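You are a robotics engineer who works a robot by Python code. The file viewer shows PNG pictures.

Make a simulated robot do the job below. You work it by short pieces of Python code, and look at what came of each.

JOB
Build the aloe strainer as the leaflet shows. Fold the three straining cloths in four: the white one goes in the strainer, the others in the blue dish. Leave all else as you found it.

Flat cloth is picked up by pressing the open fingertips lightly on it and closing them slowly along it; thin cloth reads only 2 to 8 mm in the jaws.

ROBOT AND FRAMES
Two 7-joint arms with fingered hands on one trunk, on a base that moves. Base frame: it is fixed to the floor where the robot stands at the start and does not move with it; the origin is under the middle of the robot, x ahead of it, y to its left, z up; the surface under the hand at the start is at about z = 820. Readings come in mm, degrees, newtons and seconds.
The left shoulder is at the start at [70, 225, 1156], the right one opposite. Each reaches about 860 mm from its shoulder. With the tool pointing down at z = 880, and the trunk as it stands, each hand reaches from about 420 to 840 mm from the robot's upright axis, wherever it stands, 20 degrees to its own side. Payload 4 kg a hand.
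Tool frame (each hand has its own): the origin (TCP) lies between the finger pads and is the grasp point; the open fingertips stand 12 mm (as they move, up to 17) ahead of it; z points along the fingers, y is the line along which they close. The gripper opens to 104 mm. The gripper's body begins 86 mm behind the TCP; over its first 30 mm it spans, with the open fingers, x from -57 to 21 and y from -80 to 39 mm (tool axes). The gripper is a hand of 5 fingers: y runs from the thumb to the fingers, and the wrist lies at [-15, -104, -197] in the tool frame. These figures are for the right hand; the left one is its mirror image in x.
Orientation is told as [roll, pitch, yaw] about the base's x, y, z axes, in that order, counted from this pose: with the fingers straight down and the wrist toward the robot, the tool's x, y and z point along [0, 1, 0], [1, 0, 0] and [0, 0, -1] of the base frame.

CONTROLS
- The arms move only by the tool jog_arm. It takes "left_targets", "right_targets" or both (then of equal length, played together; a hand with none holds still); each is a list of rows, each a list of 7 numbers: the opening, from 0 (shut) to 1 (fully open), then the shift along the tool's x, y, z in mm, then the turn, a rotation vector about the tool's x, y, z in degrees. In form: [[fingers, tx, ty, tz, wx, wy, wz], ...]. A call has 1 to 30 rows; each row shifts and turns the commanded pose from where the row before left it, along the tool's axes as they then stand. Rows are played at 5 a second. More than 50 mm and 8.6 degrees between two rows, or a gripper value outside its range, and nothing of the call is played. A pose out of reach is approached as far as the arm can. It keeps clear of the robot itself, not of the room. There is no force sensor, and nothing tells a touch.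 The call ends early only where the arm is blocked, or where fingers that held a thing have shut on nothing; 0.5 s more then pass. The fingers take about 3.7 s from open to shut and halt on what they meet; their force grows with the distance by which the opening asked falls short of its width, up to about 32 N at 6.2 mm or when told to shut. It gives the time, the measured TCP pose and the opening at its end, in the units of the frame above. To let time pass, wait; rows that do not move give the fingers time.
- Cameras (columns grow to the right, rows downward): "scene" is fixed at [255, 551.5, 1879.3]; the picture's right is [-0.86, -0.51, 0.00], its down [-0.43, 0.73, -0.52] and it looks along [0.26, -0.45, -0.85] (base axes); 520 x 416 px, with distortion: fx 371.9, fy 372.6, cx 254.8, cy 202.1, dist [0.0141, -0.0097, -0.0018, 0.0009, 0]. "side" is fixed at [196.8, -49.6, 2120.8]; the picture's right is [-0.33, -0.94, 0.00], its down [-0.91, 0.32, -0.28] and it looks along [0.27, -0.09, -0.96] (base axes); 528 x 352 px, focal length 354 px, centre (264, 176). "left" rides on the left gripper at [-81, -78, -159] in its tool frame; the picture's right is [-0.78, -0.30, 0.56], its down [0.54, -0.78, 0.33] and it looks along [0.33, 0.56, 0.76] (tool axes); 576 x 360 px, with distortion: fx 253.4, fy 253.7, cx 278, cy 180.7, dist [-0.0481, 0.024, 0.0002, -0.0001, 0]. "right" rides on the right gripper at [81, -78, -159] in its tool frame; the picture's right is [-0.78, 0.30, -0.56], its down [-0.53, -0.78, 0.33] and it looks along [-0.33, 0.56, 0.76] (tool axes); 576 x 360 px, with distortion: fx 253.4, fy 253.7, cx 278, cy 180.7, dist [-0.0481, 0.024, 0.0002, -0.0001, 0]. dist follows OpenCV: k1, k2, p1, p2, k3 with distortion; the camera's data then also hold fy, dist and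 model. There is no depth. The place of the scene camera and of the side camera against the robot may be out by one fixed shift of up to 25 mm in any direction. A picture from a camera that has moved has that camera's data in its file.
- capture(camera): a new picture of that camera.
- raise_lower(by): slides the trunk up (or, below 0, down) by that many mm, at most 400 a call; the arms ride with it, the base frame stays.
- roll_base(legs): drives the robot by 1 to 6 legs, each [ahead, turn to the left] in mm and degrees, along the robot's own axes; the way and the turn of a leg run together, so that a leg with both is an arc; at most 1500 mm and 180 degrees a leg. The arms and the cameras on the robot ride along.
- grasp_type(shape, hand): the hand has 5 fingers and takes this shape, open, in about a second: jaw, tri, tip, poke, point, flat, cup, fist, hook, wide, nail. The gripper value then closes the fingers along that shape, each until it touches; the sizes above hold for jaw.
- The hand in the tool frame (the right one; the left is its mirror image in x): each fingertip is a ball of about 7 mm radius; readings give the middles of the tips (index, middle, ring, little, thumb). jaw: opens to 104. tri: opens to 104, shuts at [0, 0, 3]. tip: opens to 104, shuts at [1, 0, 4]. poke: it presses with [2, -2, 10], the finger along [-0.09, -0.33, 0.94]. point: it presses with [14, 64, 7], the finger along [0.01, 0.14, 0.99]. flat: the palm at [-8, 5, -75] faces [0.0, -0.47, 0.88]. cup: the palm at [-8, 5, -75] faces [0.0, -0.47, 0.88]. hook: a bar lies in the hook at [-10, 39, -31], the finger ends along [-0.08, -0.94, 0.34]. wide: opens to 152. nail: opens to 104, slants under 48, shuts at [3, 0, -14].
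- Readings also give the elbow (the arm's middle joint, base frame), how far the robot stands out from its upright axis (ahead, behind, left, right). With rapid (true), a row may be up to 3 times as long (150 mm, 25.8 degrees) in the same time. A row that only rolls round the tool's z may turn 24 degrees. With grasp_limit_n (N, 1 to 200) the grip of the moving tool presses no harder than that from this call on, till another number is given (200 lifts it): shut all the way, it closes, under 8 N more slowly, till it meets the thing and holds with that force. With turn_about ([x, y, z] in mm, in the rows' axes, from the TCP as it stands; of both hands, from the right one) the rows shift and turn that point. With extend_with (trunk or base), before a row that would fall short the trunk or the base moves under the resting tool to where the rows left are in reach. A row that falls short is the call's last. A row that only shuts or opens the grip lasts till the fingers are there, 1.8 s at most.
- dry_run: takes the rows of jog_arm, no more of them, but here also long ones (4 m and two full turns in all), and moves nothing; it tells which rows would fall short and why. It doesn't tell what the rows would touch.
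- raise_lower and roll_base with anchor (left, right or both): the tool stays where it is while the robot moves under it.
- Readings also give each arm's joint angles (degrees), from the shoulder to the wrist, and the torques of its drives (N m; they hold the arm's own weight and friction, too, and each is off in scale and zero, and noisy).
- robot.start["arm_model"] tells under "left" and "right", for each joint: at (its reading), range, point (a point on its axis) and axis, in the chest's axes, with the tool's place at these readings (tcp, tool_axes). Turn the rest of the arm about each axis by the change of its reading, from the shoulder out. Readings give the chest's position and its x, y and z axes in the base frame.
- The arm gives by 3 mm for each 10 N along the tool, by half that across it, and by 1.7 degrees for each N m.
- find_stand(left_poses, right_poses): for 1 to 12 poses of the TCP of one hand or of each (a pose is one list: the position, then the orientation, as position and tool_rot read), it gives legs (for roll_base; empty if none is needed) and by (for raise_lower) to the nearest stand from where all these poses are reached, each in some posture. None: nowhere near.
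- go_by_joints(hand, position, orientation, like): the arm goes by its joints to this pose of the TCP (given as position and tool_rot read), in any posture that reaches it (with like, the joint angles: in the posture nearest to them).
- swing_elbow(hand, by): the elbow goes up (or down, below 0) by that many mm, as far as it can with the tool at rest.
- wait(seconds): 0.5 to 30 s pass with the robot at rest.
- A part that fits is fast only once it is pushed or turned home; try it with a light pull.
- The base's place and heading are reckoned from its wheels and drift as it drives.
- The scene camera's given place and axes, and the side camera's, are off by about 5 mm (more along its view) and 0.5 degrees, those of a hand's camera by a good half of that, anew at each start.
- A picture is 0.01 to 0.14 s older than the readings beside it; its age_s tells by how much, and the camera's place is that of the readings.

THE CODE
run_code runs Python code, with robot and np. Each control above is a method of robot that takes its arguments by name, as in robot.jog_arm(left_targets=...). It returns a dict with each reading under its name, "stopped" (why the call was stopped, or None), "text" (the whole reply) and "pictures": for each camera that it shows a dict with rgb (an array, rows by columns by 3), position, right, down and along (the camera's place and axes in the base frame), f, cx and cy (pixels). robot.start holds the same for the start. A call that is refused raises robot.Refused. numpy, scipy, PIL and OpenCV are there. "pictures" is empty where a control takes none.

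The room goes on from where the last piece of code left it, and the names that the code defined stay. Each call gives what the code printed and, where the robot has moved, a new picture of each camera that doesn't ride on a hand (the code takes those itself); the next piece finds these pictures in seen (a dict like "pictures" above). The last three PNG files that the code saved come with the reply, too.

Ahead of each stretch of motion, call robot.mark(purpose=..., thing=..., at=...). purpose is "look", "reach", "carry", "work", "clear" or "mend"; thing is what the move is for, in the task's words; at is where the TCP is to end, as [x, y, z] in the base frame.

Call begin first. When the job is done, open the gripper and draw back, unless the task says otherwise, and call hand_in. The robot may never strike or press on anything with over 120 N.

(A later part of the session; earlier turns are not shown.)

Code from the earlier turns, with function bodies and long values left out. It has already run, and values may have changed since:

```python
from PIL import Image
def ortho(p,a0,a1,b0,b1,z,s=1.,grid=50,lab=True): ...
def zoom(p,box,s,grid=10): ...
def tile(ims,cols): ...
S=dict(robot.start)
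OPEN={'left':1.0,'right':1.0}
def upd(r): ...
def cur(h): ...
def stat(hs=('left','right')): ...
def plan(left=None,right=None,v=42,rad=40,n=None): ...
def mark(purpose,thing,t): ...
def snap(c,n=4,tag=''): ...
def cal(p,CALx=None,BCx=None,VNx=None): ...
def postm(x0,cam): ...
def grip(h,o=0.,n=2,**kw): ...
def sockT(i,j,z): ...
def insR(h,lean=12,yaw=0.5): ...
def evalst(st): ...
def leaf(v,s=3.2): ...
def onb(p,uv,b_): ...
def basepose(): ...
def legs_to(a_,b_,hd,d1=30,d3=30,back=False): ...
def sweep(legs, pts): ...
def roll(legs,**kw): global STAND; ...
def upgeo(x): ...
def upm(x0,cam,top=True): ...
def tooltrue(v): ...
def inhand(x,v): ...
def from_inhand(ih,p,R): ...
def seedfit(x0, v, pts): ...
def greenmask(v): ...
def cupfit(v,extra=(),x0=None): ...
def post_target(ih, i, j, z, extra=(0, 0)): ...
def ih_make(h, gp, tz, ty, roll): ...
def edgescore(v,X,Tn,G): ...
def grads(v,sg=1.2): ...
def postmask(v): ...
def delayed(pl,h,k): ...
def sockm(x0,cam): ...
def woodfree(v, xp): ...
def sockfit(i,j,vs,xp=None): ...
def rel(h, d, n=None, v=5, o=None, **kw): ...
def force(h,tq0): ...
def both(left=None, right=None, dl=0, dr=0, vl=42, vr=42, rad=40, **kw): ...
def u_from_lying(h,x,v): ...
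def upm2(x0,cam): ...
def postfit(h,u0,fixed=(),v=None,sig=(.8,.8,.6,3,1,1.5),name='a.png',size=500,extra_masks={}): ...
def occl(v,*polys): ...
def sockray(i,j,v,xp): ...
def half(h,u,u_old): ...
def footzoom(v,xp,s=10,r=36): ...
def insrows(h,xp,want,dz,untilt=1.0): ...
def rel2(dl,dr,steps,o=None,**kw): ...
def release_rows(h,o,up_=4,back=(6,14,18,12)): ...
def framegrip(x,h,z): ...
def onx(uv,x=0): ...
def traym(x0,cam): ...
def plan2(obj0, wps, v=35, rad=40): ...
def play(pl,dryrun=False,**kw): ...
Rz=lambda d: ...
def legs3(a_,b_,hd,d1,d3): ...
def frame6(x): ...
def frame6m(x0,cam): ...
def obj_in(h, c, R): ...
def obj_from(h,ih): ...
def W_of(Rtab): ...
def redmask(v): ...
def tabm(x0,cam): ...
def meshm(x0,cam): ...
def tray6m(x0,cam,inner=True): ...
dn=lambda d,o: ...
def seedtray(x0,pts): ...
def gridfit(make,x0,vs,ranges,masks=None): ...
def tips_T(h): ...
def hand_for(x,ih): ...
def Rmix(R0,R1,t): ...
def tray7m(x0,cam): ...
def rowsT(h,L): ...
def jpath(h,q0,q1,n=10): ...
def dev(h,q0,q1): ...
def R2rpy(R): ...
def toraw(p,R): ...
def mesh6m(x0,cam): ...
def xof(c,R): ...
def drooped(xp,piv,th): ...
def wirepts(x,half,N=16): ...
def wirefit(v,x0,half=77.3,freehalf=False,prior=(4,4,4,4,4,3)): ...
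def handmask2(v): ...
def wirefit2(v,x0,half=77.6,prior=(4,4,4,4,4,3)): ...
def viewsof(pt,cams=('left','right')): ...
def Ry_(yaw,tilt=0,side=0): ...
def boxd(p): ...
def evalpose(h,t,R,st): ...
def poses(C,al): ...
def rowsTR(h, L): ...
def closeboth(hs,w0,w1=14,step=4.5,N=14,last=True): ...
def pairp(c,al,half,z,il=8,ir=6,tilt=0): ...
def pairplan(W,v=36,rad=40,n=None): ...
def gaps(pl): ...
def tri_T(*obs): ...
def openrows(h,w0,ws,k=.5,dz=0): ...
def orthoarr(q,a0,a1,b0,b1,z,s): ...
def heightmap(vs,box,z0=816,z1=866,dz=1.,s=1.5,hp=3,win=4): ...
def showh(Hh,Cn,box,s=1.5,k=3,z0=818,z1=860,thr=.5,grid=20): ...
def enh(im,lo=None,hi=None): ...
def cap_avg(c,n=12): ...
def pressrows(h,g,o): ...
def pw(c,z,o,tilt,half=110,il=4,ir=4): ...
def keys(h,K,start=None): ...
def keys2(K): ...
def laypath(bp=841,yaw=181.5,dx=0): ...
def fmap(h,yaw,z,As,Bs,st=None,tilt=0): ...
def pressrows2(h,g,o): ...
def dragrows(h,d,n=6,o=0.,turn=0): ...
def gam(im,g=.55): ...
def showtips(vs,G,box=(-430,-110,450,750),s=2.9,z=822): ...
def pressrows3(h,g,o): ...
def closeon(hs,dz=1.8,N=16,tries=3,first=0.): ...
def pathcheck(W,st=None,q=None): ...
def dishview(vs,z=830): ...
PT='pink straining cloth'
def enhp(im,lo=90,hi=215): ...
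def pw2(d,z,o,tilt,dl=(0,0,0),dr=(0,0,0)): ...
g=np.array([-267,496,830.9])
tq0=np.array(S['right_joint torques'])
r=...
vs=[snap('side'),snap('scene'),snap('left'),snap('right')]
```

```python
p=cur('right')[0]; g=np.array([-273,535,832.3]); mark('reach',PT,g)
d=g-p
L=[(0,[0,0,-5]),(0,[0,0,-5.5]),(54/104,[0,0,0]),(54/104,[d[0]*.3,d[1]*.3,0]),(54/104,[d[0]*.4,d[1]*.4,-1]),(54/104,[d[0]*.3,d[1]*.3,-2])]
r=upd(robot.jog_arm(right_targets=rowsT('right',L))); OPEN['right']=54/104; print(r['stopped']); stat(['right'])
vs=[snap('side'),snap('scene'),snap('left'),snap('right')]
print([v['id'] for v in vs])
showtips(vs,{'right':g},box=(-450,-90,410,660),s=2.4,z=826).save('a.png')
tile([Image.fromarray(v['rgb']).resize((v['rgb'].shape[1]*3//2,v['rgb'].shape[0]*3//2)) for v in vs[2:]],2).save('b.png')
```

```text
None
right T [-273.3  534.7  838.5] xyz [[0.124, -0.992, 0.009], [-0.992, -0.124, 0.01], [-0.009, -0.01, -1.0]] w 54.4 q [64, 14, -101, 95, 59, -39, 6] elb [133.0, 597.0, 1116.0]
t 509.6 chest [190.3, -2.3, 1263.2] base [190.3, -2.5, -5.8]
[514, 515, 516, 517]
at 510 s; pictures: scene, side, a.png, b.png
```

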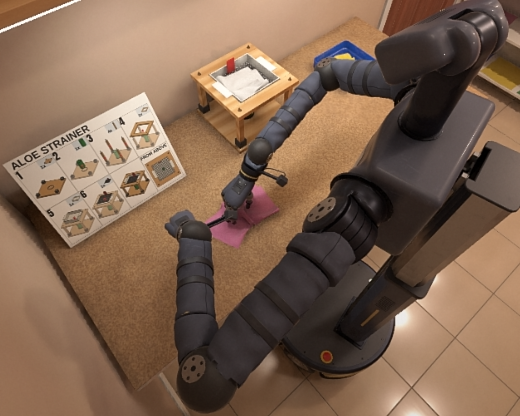

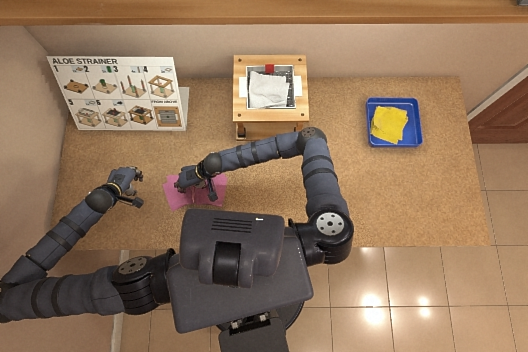

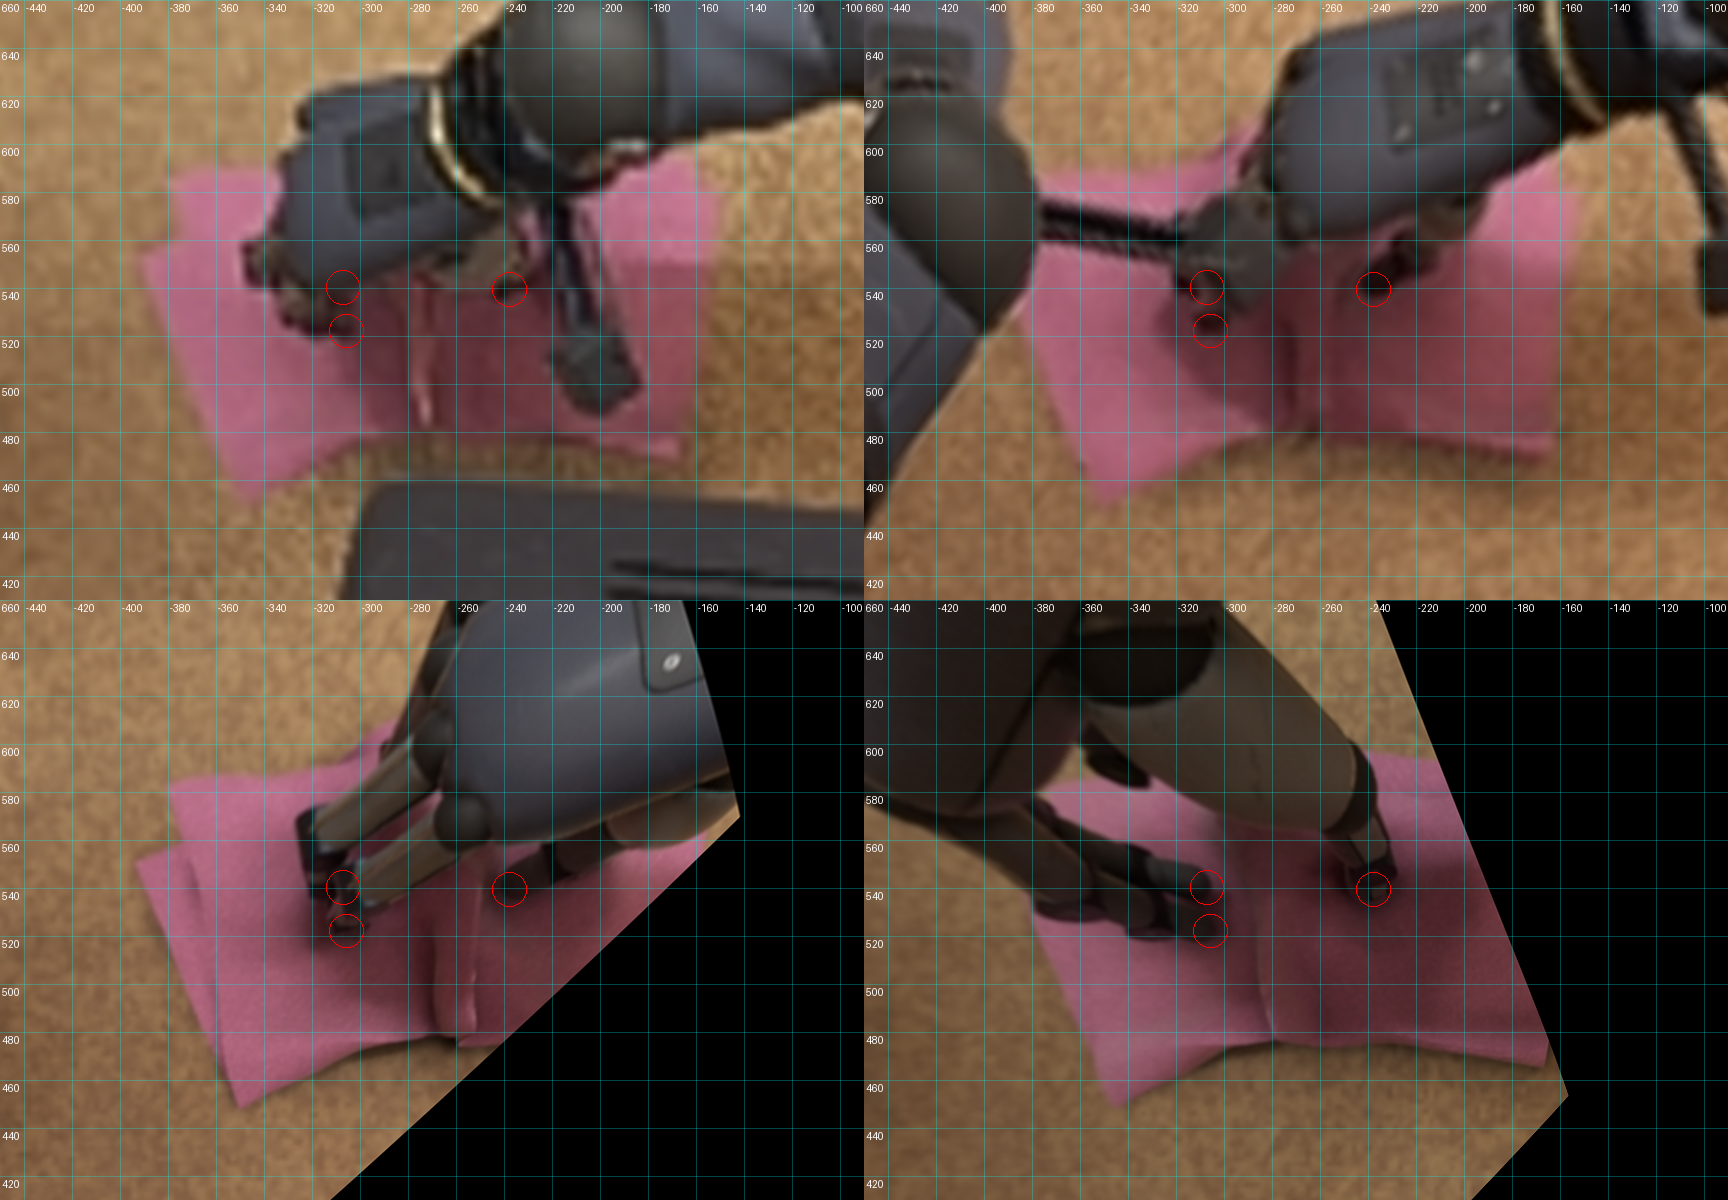

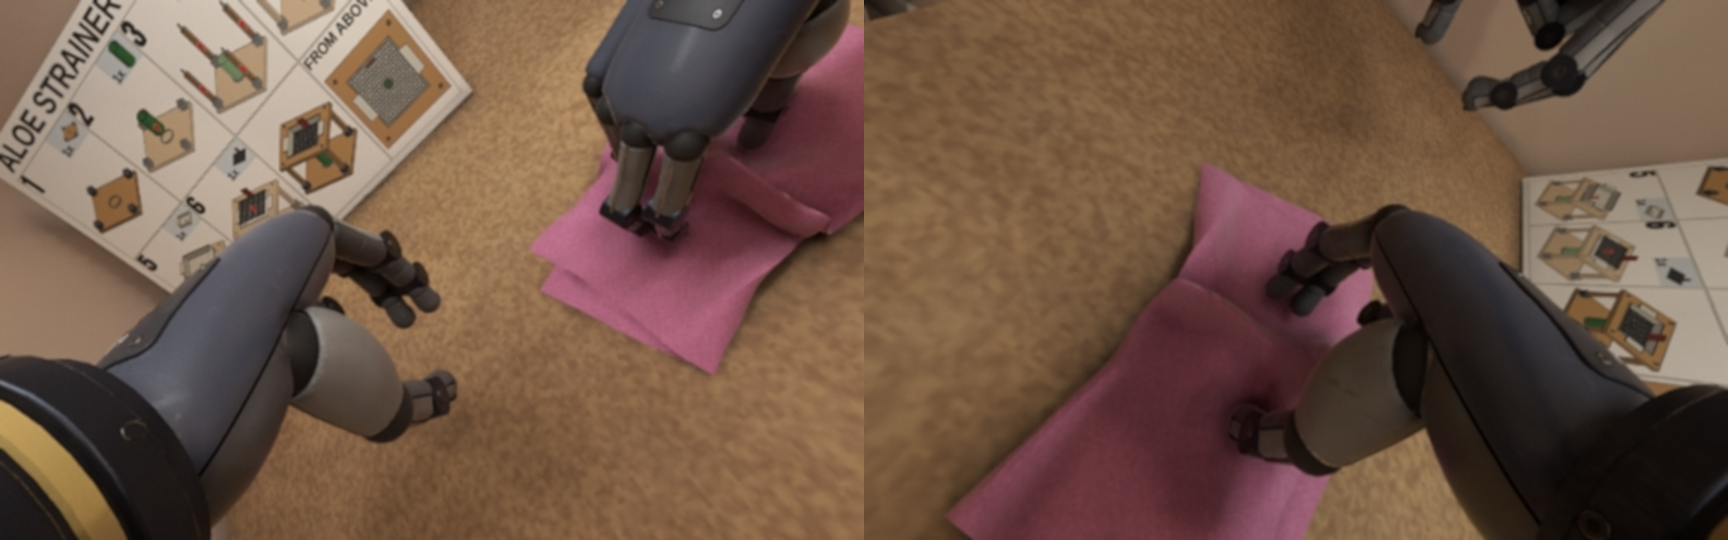

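```python
p=cur('right')[0]; g=np.array([-273,535,832.0]); mark('work',PT,g+[0,0,42])
d=g-p
L=[(54/104,[d[0],d[1],d[2]*.6]),(54/104,[0,0,d[2]*.4])]+[(o/104,[0,0,0]) for o in (46,38,30,22,0,0)]
r=upd(robot.jog_arm(right_targets=rowsT('right',L),grasp_limit_n=14)); OPEN['right']=0; print(r['stopped']); stat(['right'])
if not r['stopped'] and S['right_width']>2.5:
    r=upd(robot.jog_arm(right_targets=rowsT('right',[(0,[0,0,6]),(0,[0,0,10]),(0,[0,0,13]),(0,[0,0,13])]))); print(r['stopped']); stat(['right'])
vs=[snap('side'),snap('scene'),snap('left'),snap('right')]
print([v['id'] for v in vs])
tile([ortho(cal(v),-450,-90,410,660,823,2.4,20) for v in vs],2).save('a.png')
tile([Image.fromarray(v['rgb']).resize((v['rgb'].shape[1]*3//2,v['rgb'].shape[0]*3//2)) for v in vs[2:]],2).save('b.png')
```

```text
None
right T [-273.6  534.5  833.7] xyz [[0.124, -0.992, 0.007], [-0.992, -0.124, 0.012], [-0.011, -0.008, -1.0]] w 13.0 q [63, 14, -101, 94, 59, -38, 6] elb [132.0, 596.0, 1113.0]
t 512.4 chest [190.1, -2.3, 1263.2] base [190.3, -2.5, -5.8]
None
right T [-272.6  534.6  874.1] xyz [[0.122, -0.993, 0.007], [-0.992, -0.122, 0.01], [-0.01, -0.008, -1.0]] w 7.9 q [67, 15, -98, 99, 61, -43, 8] elb [137.0, 605.0, 1132.0]
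t 513.7 chest [190.2, -2.3, 1263.2] base [190.3, -2.5, -5.8]
[518, 519, 520, 521]
at 514 s; pictures: scene, side, a.png, b.png
```

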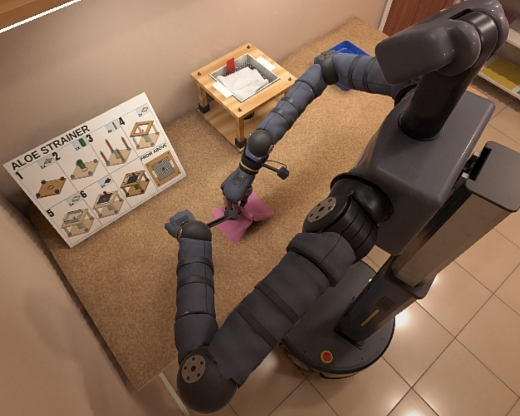

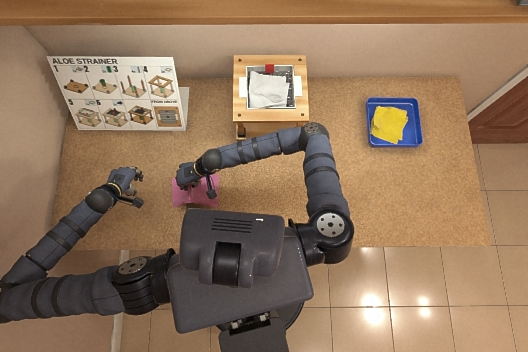

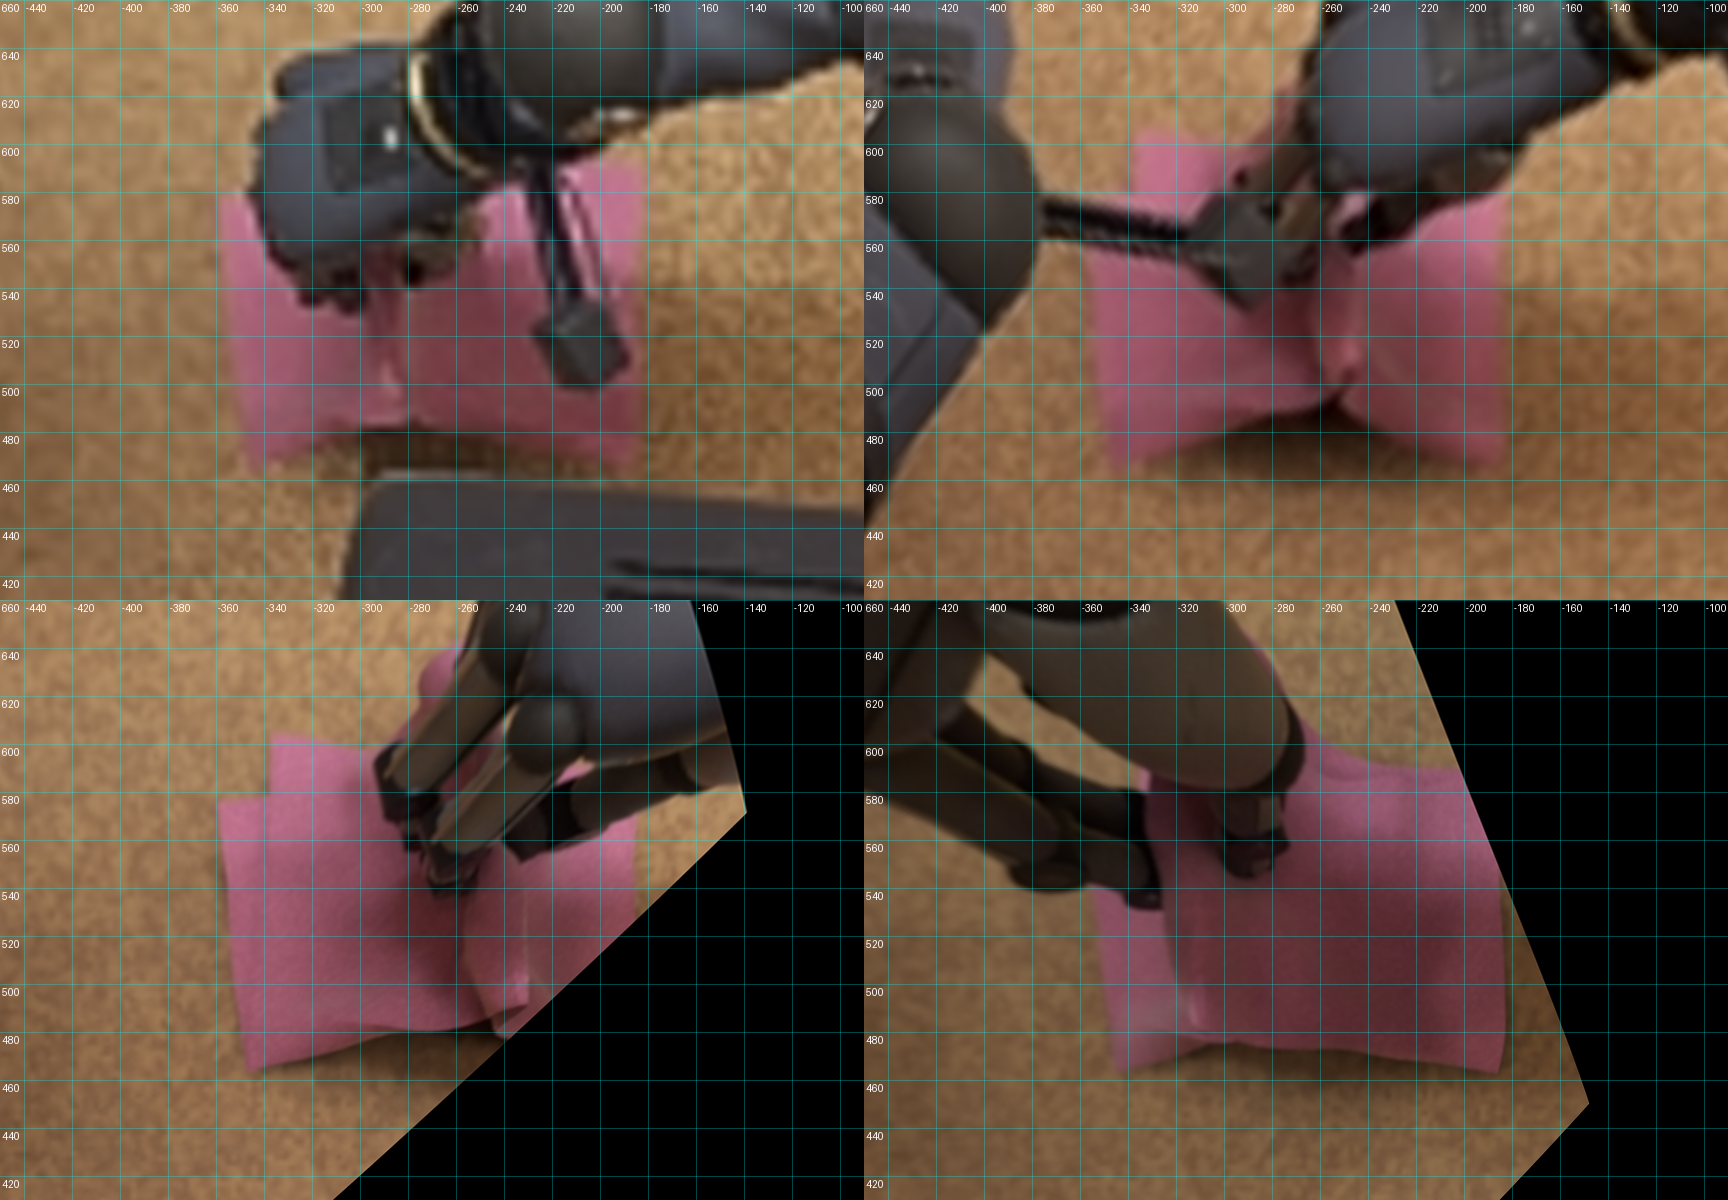

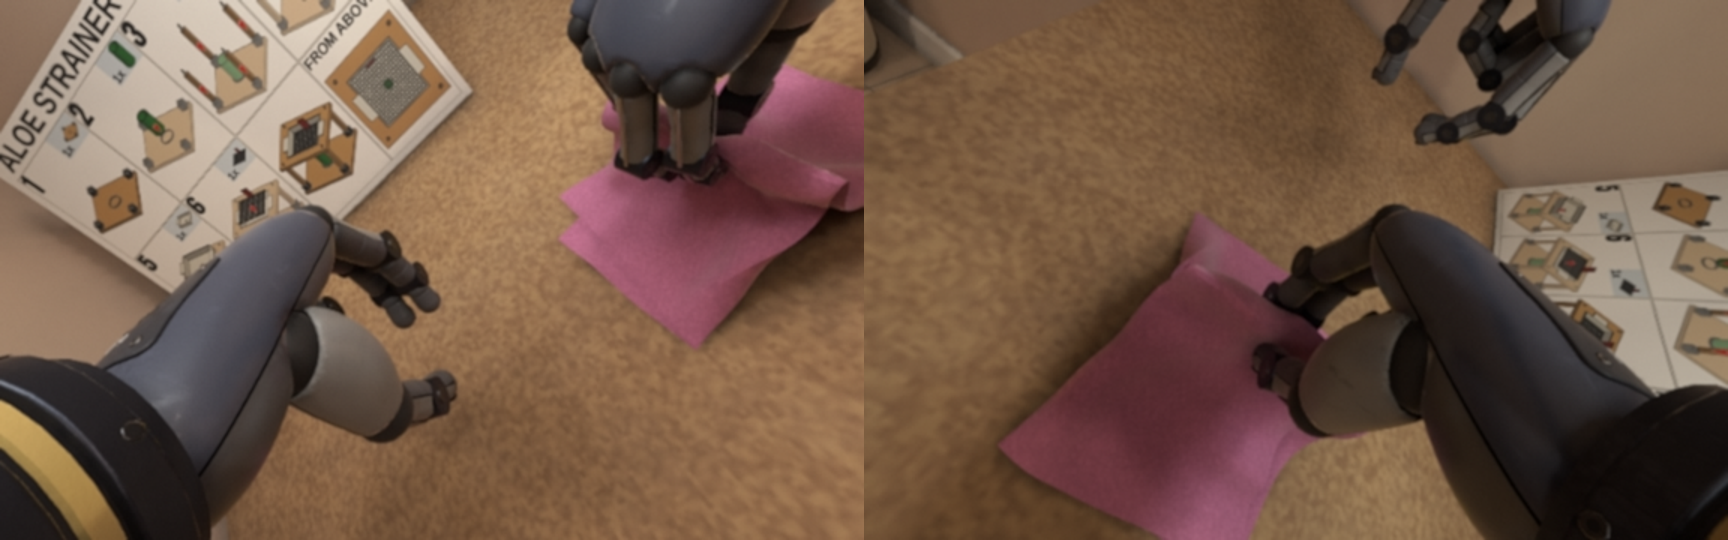

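```python
p,R=cur('right'); mark('work',PT,[-262,538,975])
pl=plan(right=[(np.array([-272,535,935.]),R,0),(np.array([-262,538,975.]),R,0)],v=16,rad=15)
if play(pl,True): r=play(pl); print(r['stopped'])
vs=[snap('side'),snap('scene'),snap('left'),snap('right')]
print([v['id'] for v in vs])
tile([zoom(vs[0],(140,140,250,225),7.5,0),zoom(vs[1],(190,150,310,255),6.5,0)]+[Image.fromarray(v['rgb']).resize((v['rgb'].shape[1]*3//2,v['rgb'].shape[0]*3//2)) for v in vs[2:]],2).save('b.png')
A=lambda *x:np.array(x,float)
pl=plan(right=[(A(-120,590,992),Ry_(160),0),(A(120,640,995),Ry_(135),0),(A(380,610,982),Ry_(98),0),(A(484,630,974),Ry_(89),0),(A(485,700,964),Ry_(89,-2),0)],v=36,rad=60)
play(pl,True)
```

```text
9 every row is in reach
right track: max err 0.0 min margin 35 q end [ 68  18 -84 109  66 -58   7] elbow end [ 147.  617. 1147.] min elbow z 1124
right at [-261.5  537.6  975.2] off [ 0.5 -0.4  0.2] ang 0.1 w 6.8 q [76, 18, -92, 109, 70, -51, 10] elb [152.0, 623.0, 1187.0]
None
[522, 523, 524, 525]
26 every row is in reach
right track: max err 0.0 min margin 8 q end [ 49 107 -80  92 104 -25  -4] elbow end [ 465.  333. 1316.] min elbow z 1177
at 517 s; pictures: scene, side, b.png
```

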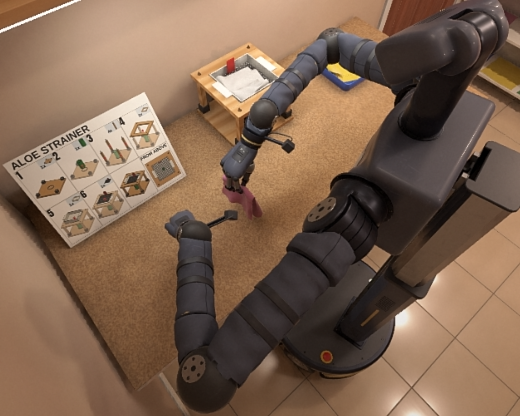

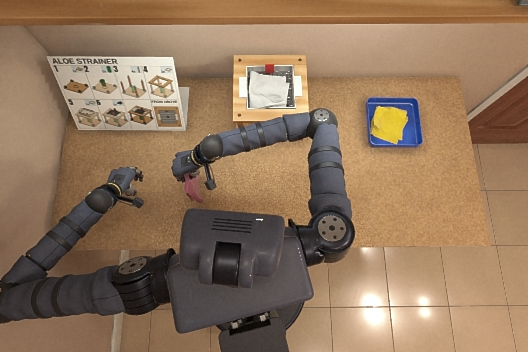

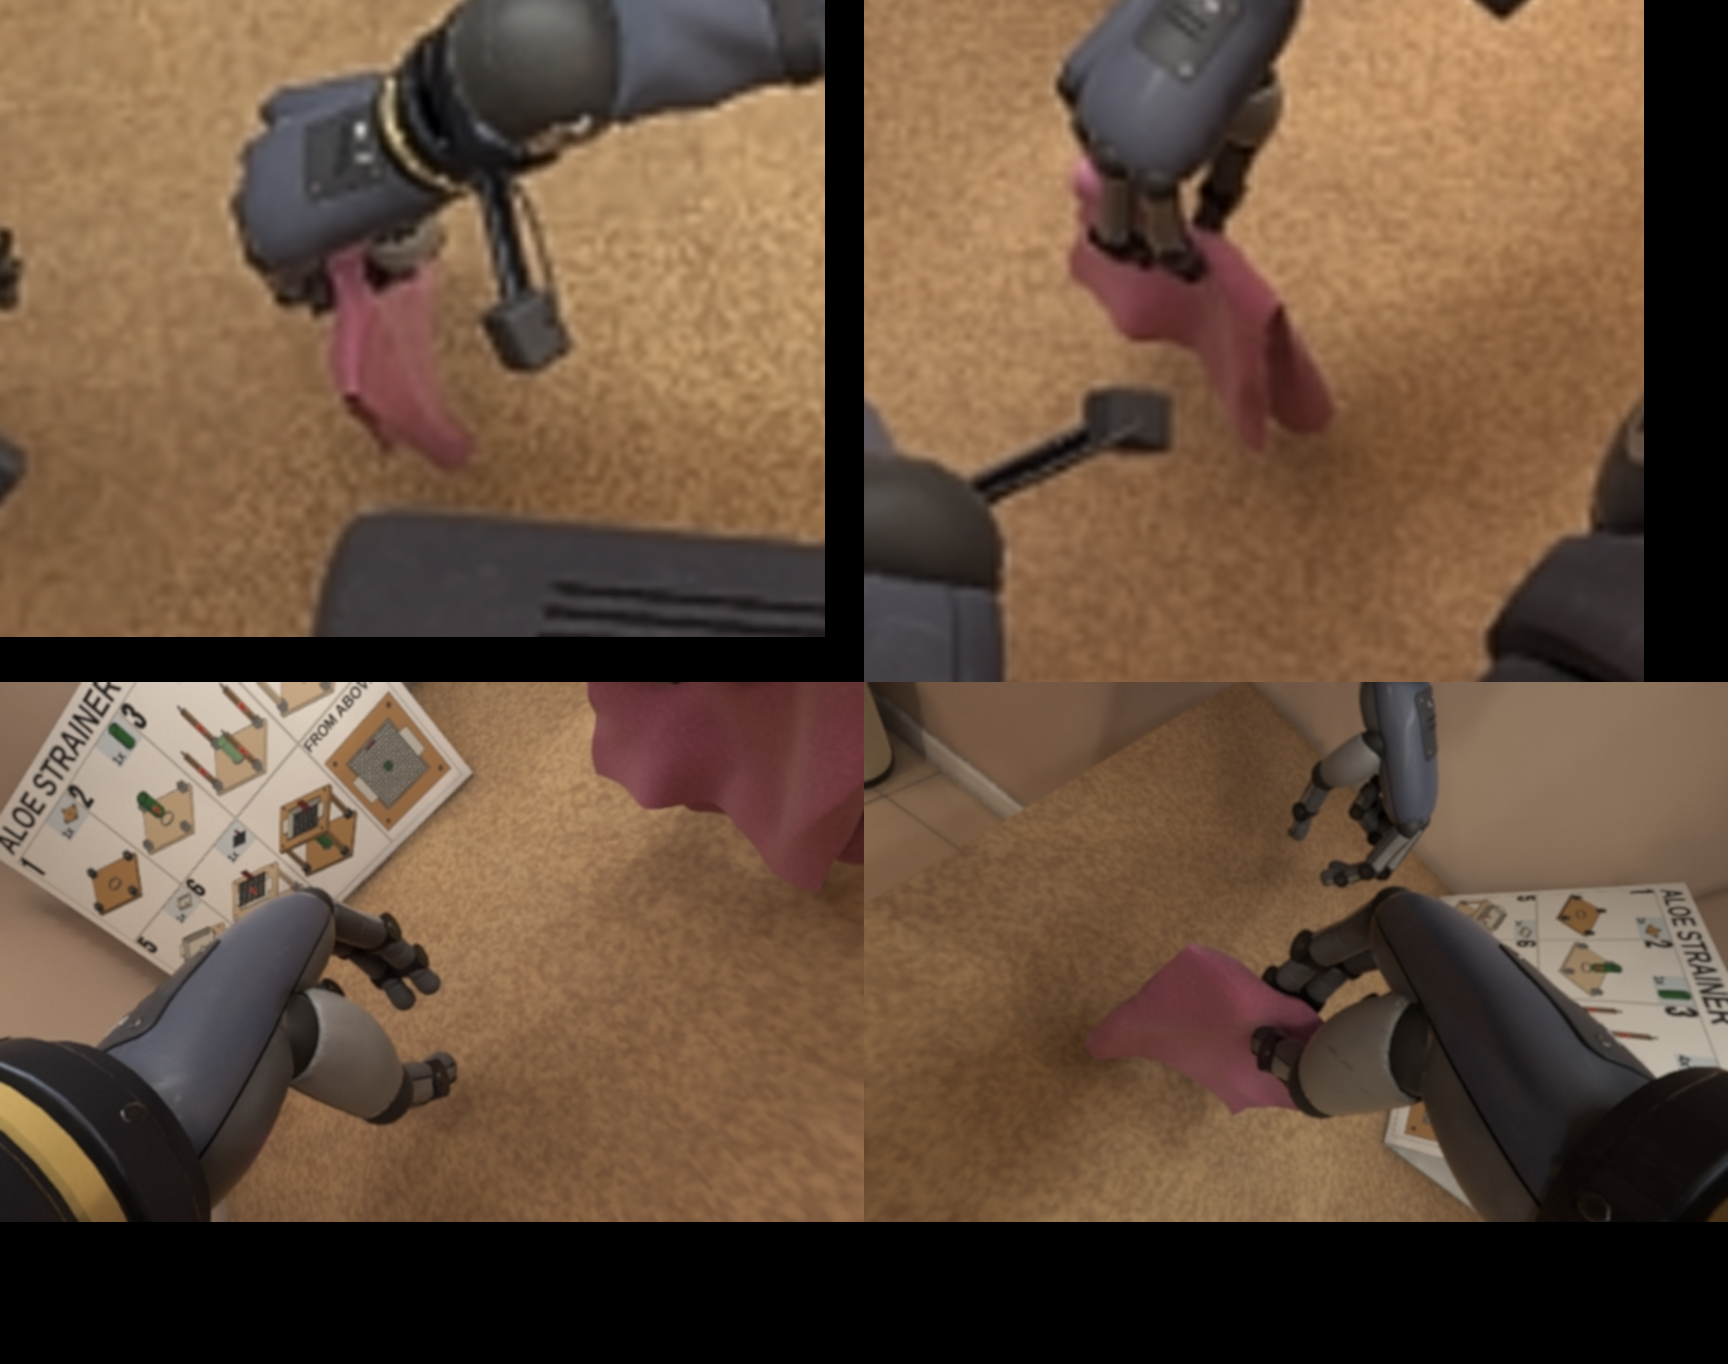

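```python
mark('carry',PT,[485,700,964])
r=play(pl); print(r['stopped'])
vs=[snap('right'),snap('side'),snap('scene')]; print([v['id'] for v in vs]); dishview(vs)
```

```text
right at [484.4 701.8 962.4] off [-0.6  1.8 -1.6] ang 0.2 w 6.8 q [71, 106, -95, 92, 96, -31, -1] elb [472.0, 311.0, 1287.0]
None
[526, 527, 528]
at 523 s; pictures: scene, side, b.png
```

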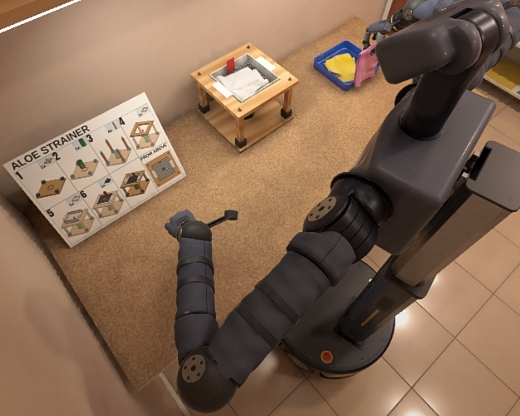

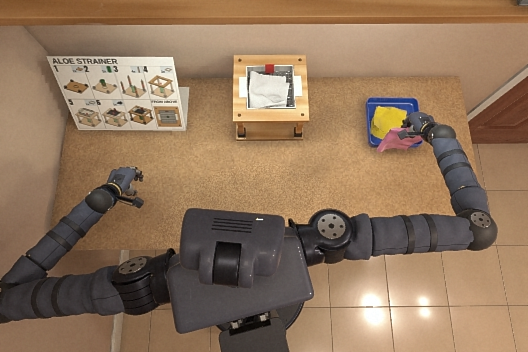

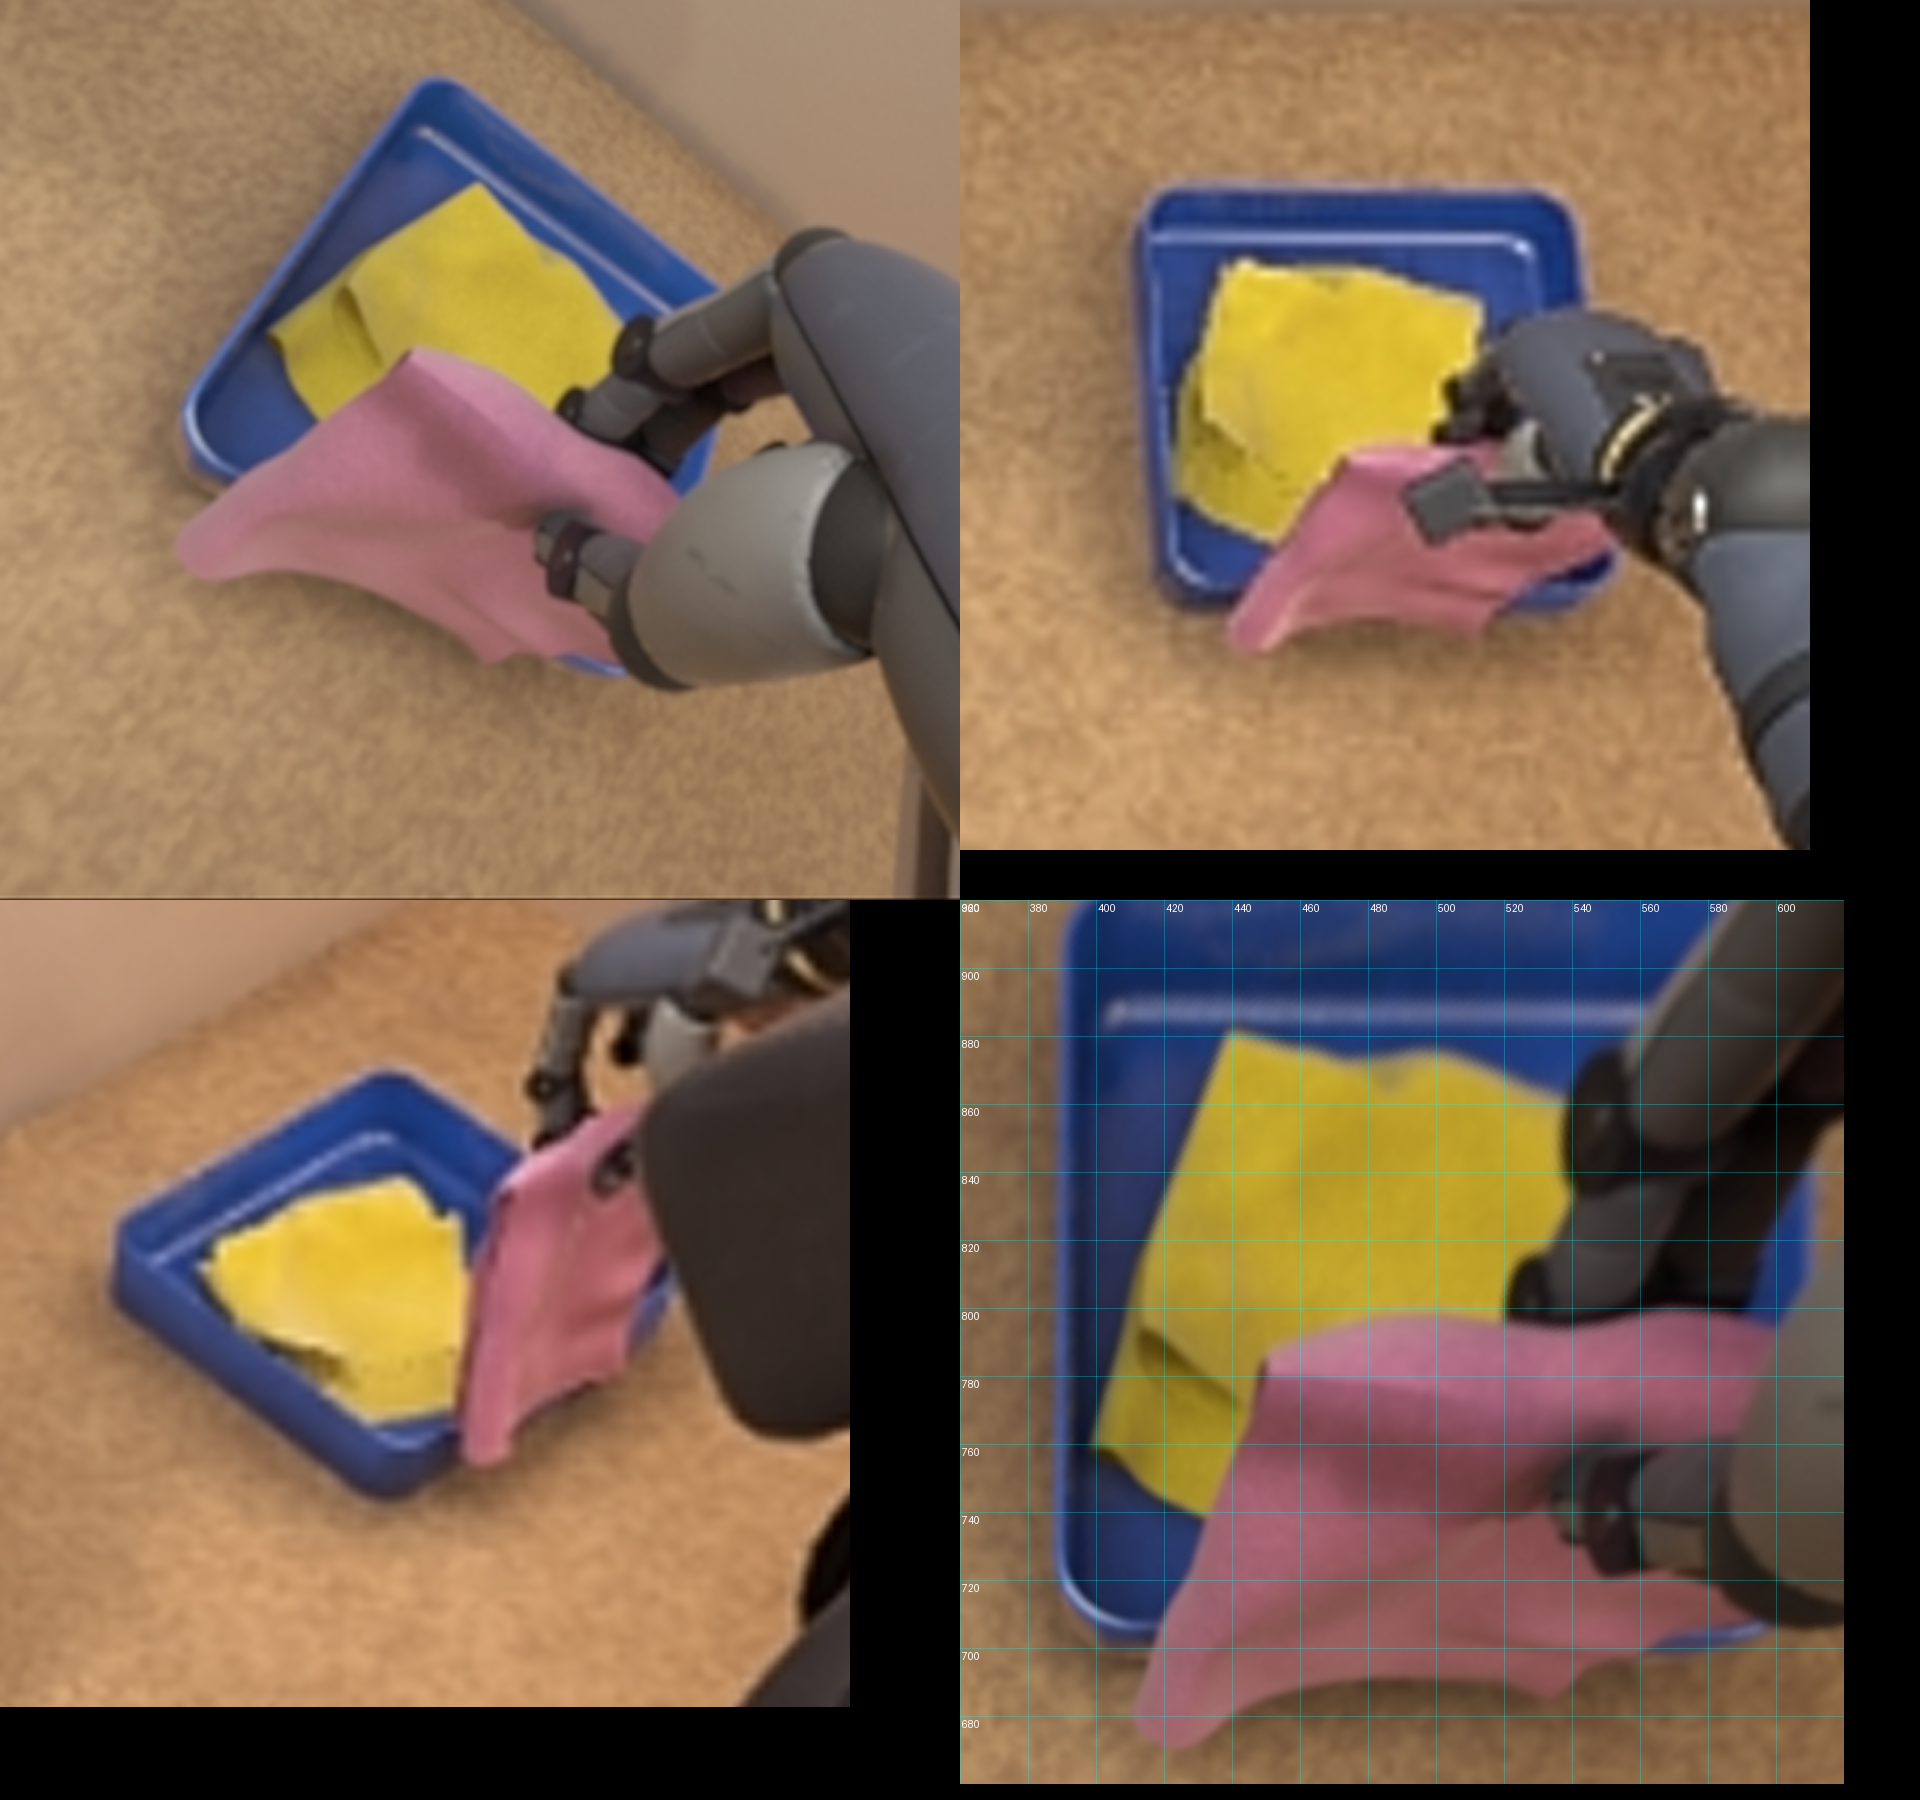

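```python
print(tri_T((526,(146.7,246.7)),(527,(379.1,150.9)),(528,(357.1,85.9))))
print(tri_T((526,(243.3,280.7)),(527,(406.2,149.4)),(528,(373.9,75.9))))
print(tri_T((526,(80+412/3,60+352/3)),(527,(345+(1345-960)/8.5,75+458/8.5)),(528,(300+503/8.5,20+(1192-900)/8.5))))
stat(['right'])
```

```text
(array([420.5, 673.2, 856. ]), array([1.4, 1.6, 2.1]))
(array([533.5, 684.8, 835.8]), array([1. , 1.7, 2.2]))
(array([427.8, 710.8, 972.7]), array([0.1, 0.2, 0.3]))
right T [484.4 701.8 962.4] xyz [[-1.0, 0.014, -0.002], [0.014, 0.999, -0.033], [0.001, -0.033, -0.999]] w 6.8 q [71, 106, -95, 92, 96, -31, -1] elb [472.0, 311.0, 1287.0]
t 522.3 chest [190.1, -2.7, 1264.5] base [190.3, -2.5, -5.8]
at 523 s; pictures: none, as the robot has not moved
```

```python
mark('carry',PT,[487,787,902])
pl=plan(right=[(A(486,748,934),Ry_(89,-8),0),(A(487,787,902),Ry_(89,-14),0)],v=12,rad=20)
if play(pl,True): r=play(pl); print(r['stopped'])
vs=[snap('right'),snap('side'),snap('scene')]; print([v['id'] for v in vs]); dishview(vs)
```

```text
11 every row is in reach
right track: max err 0.0 min margin 42 q end [ 50  80 -70  59  98 -48 -10] elbow end [ 437.  447. 1221.] min elbow z 1221
right at [487.1 786.5 901.5] off [ 0.1 -0.5 -0.5] ang 0.1 w 6.8 q [68, 80, -94, 59, 105, -44, -11] elb [440.0, 443.0, 1236.0]
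None
[529, 530, 531]
at 525 s; pictures: scene, side, b.png
```

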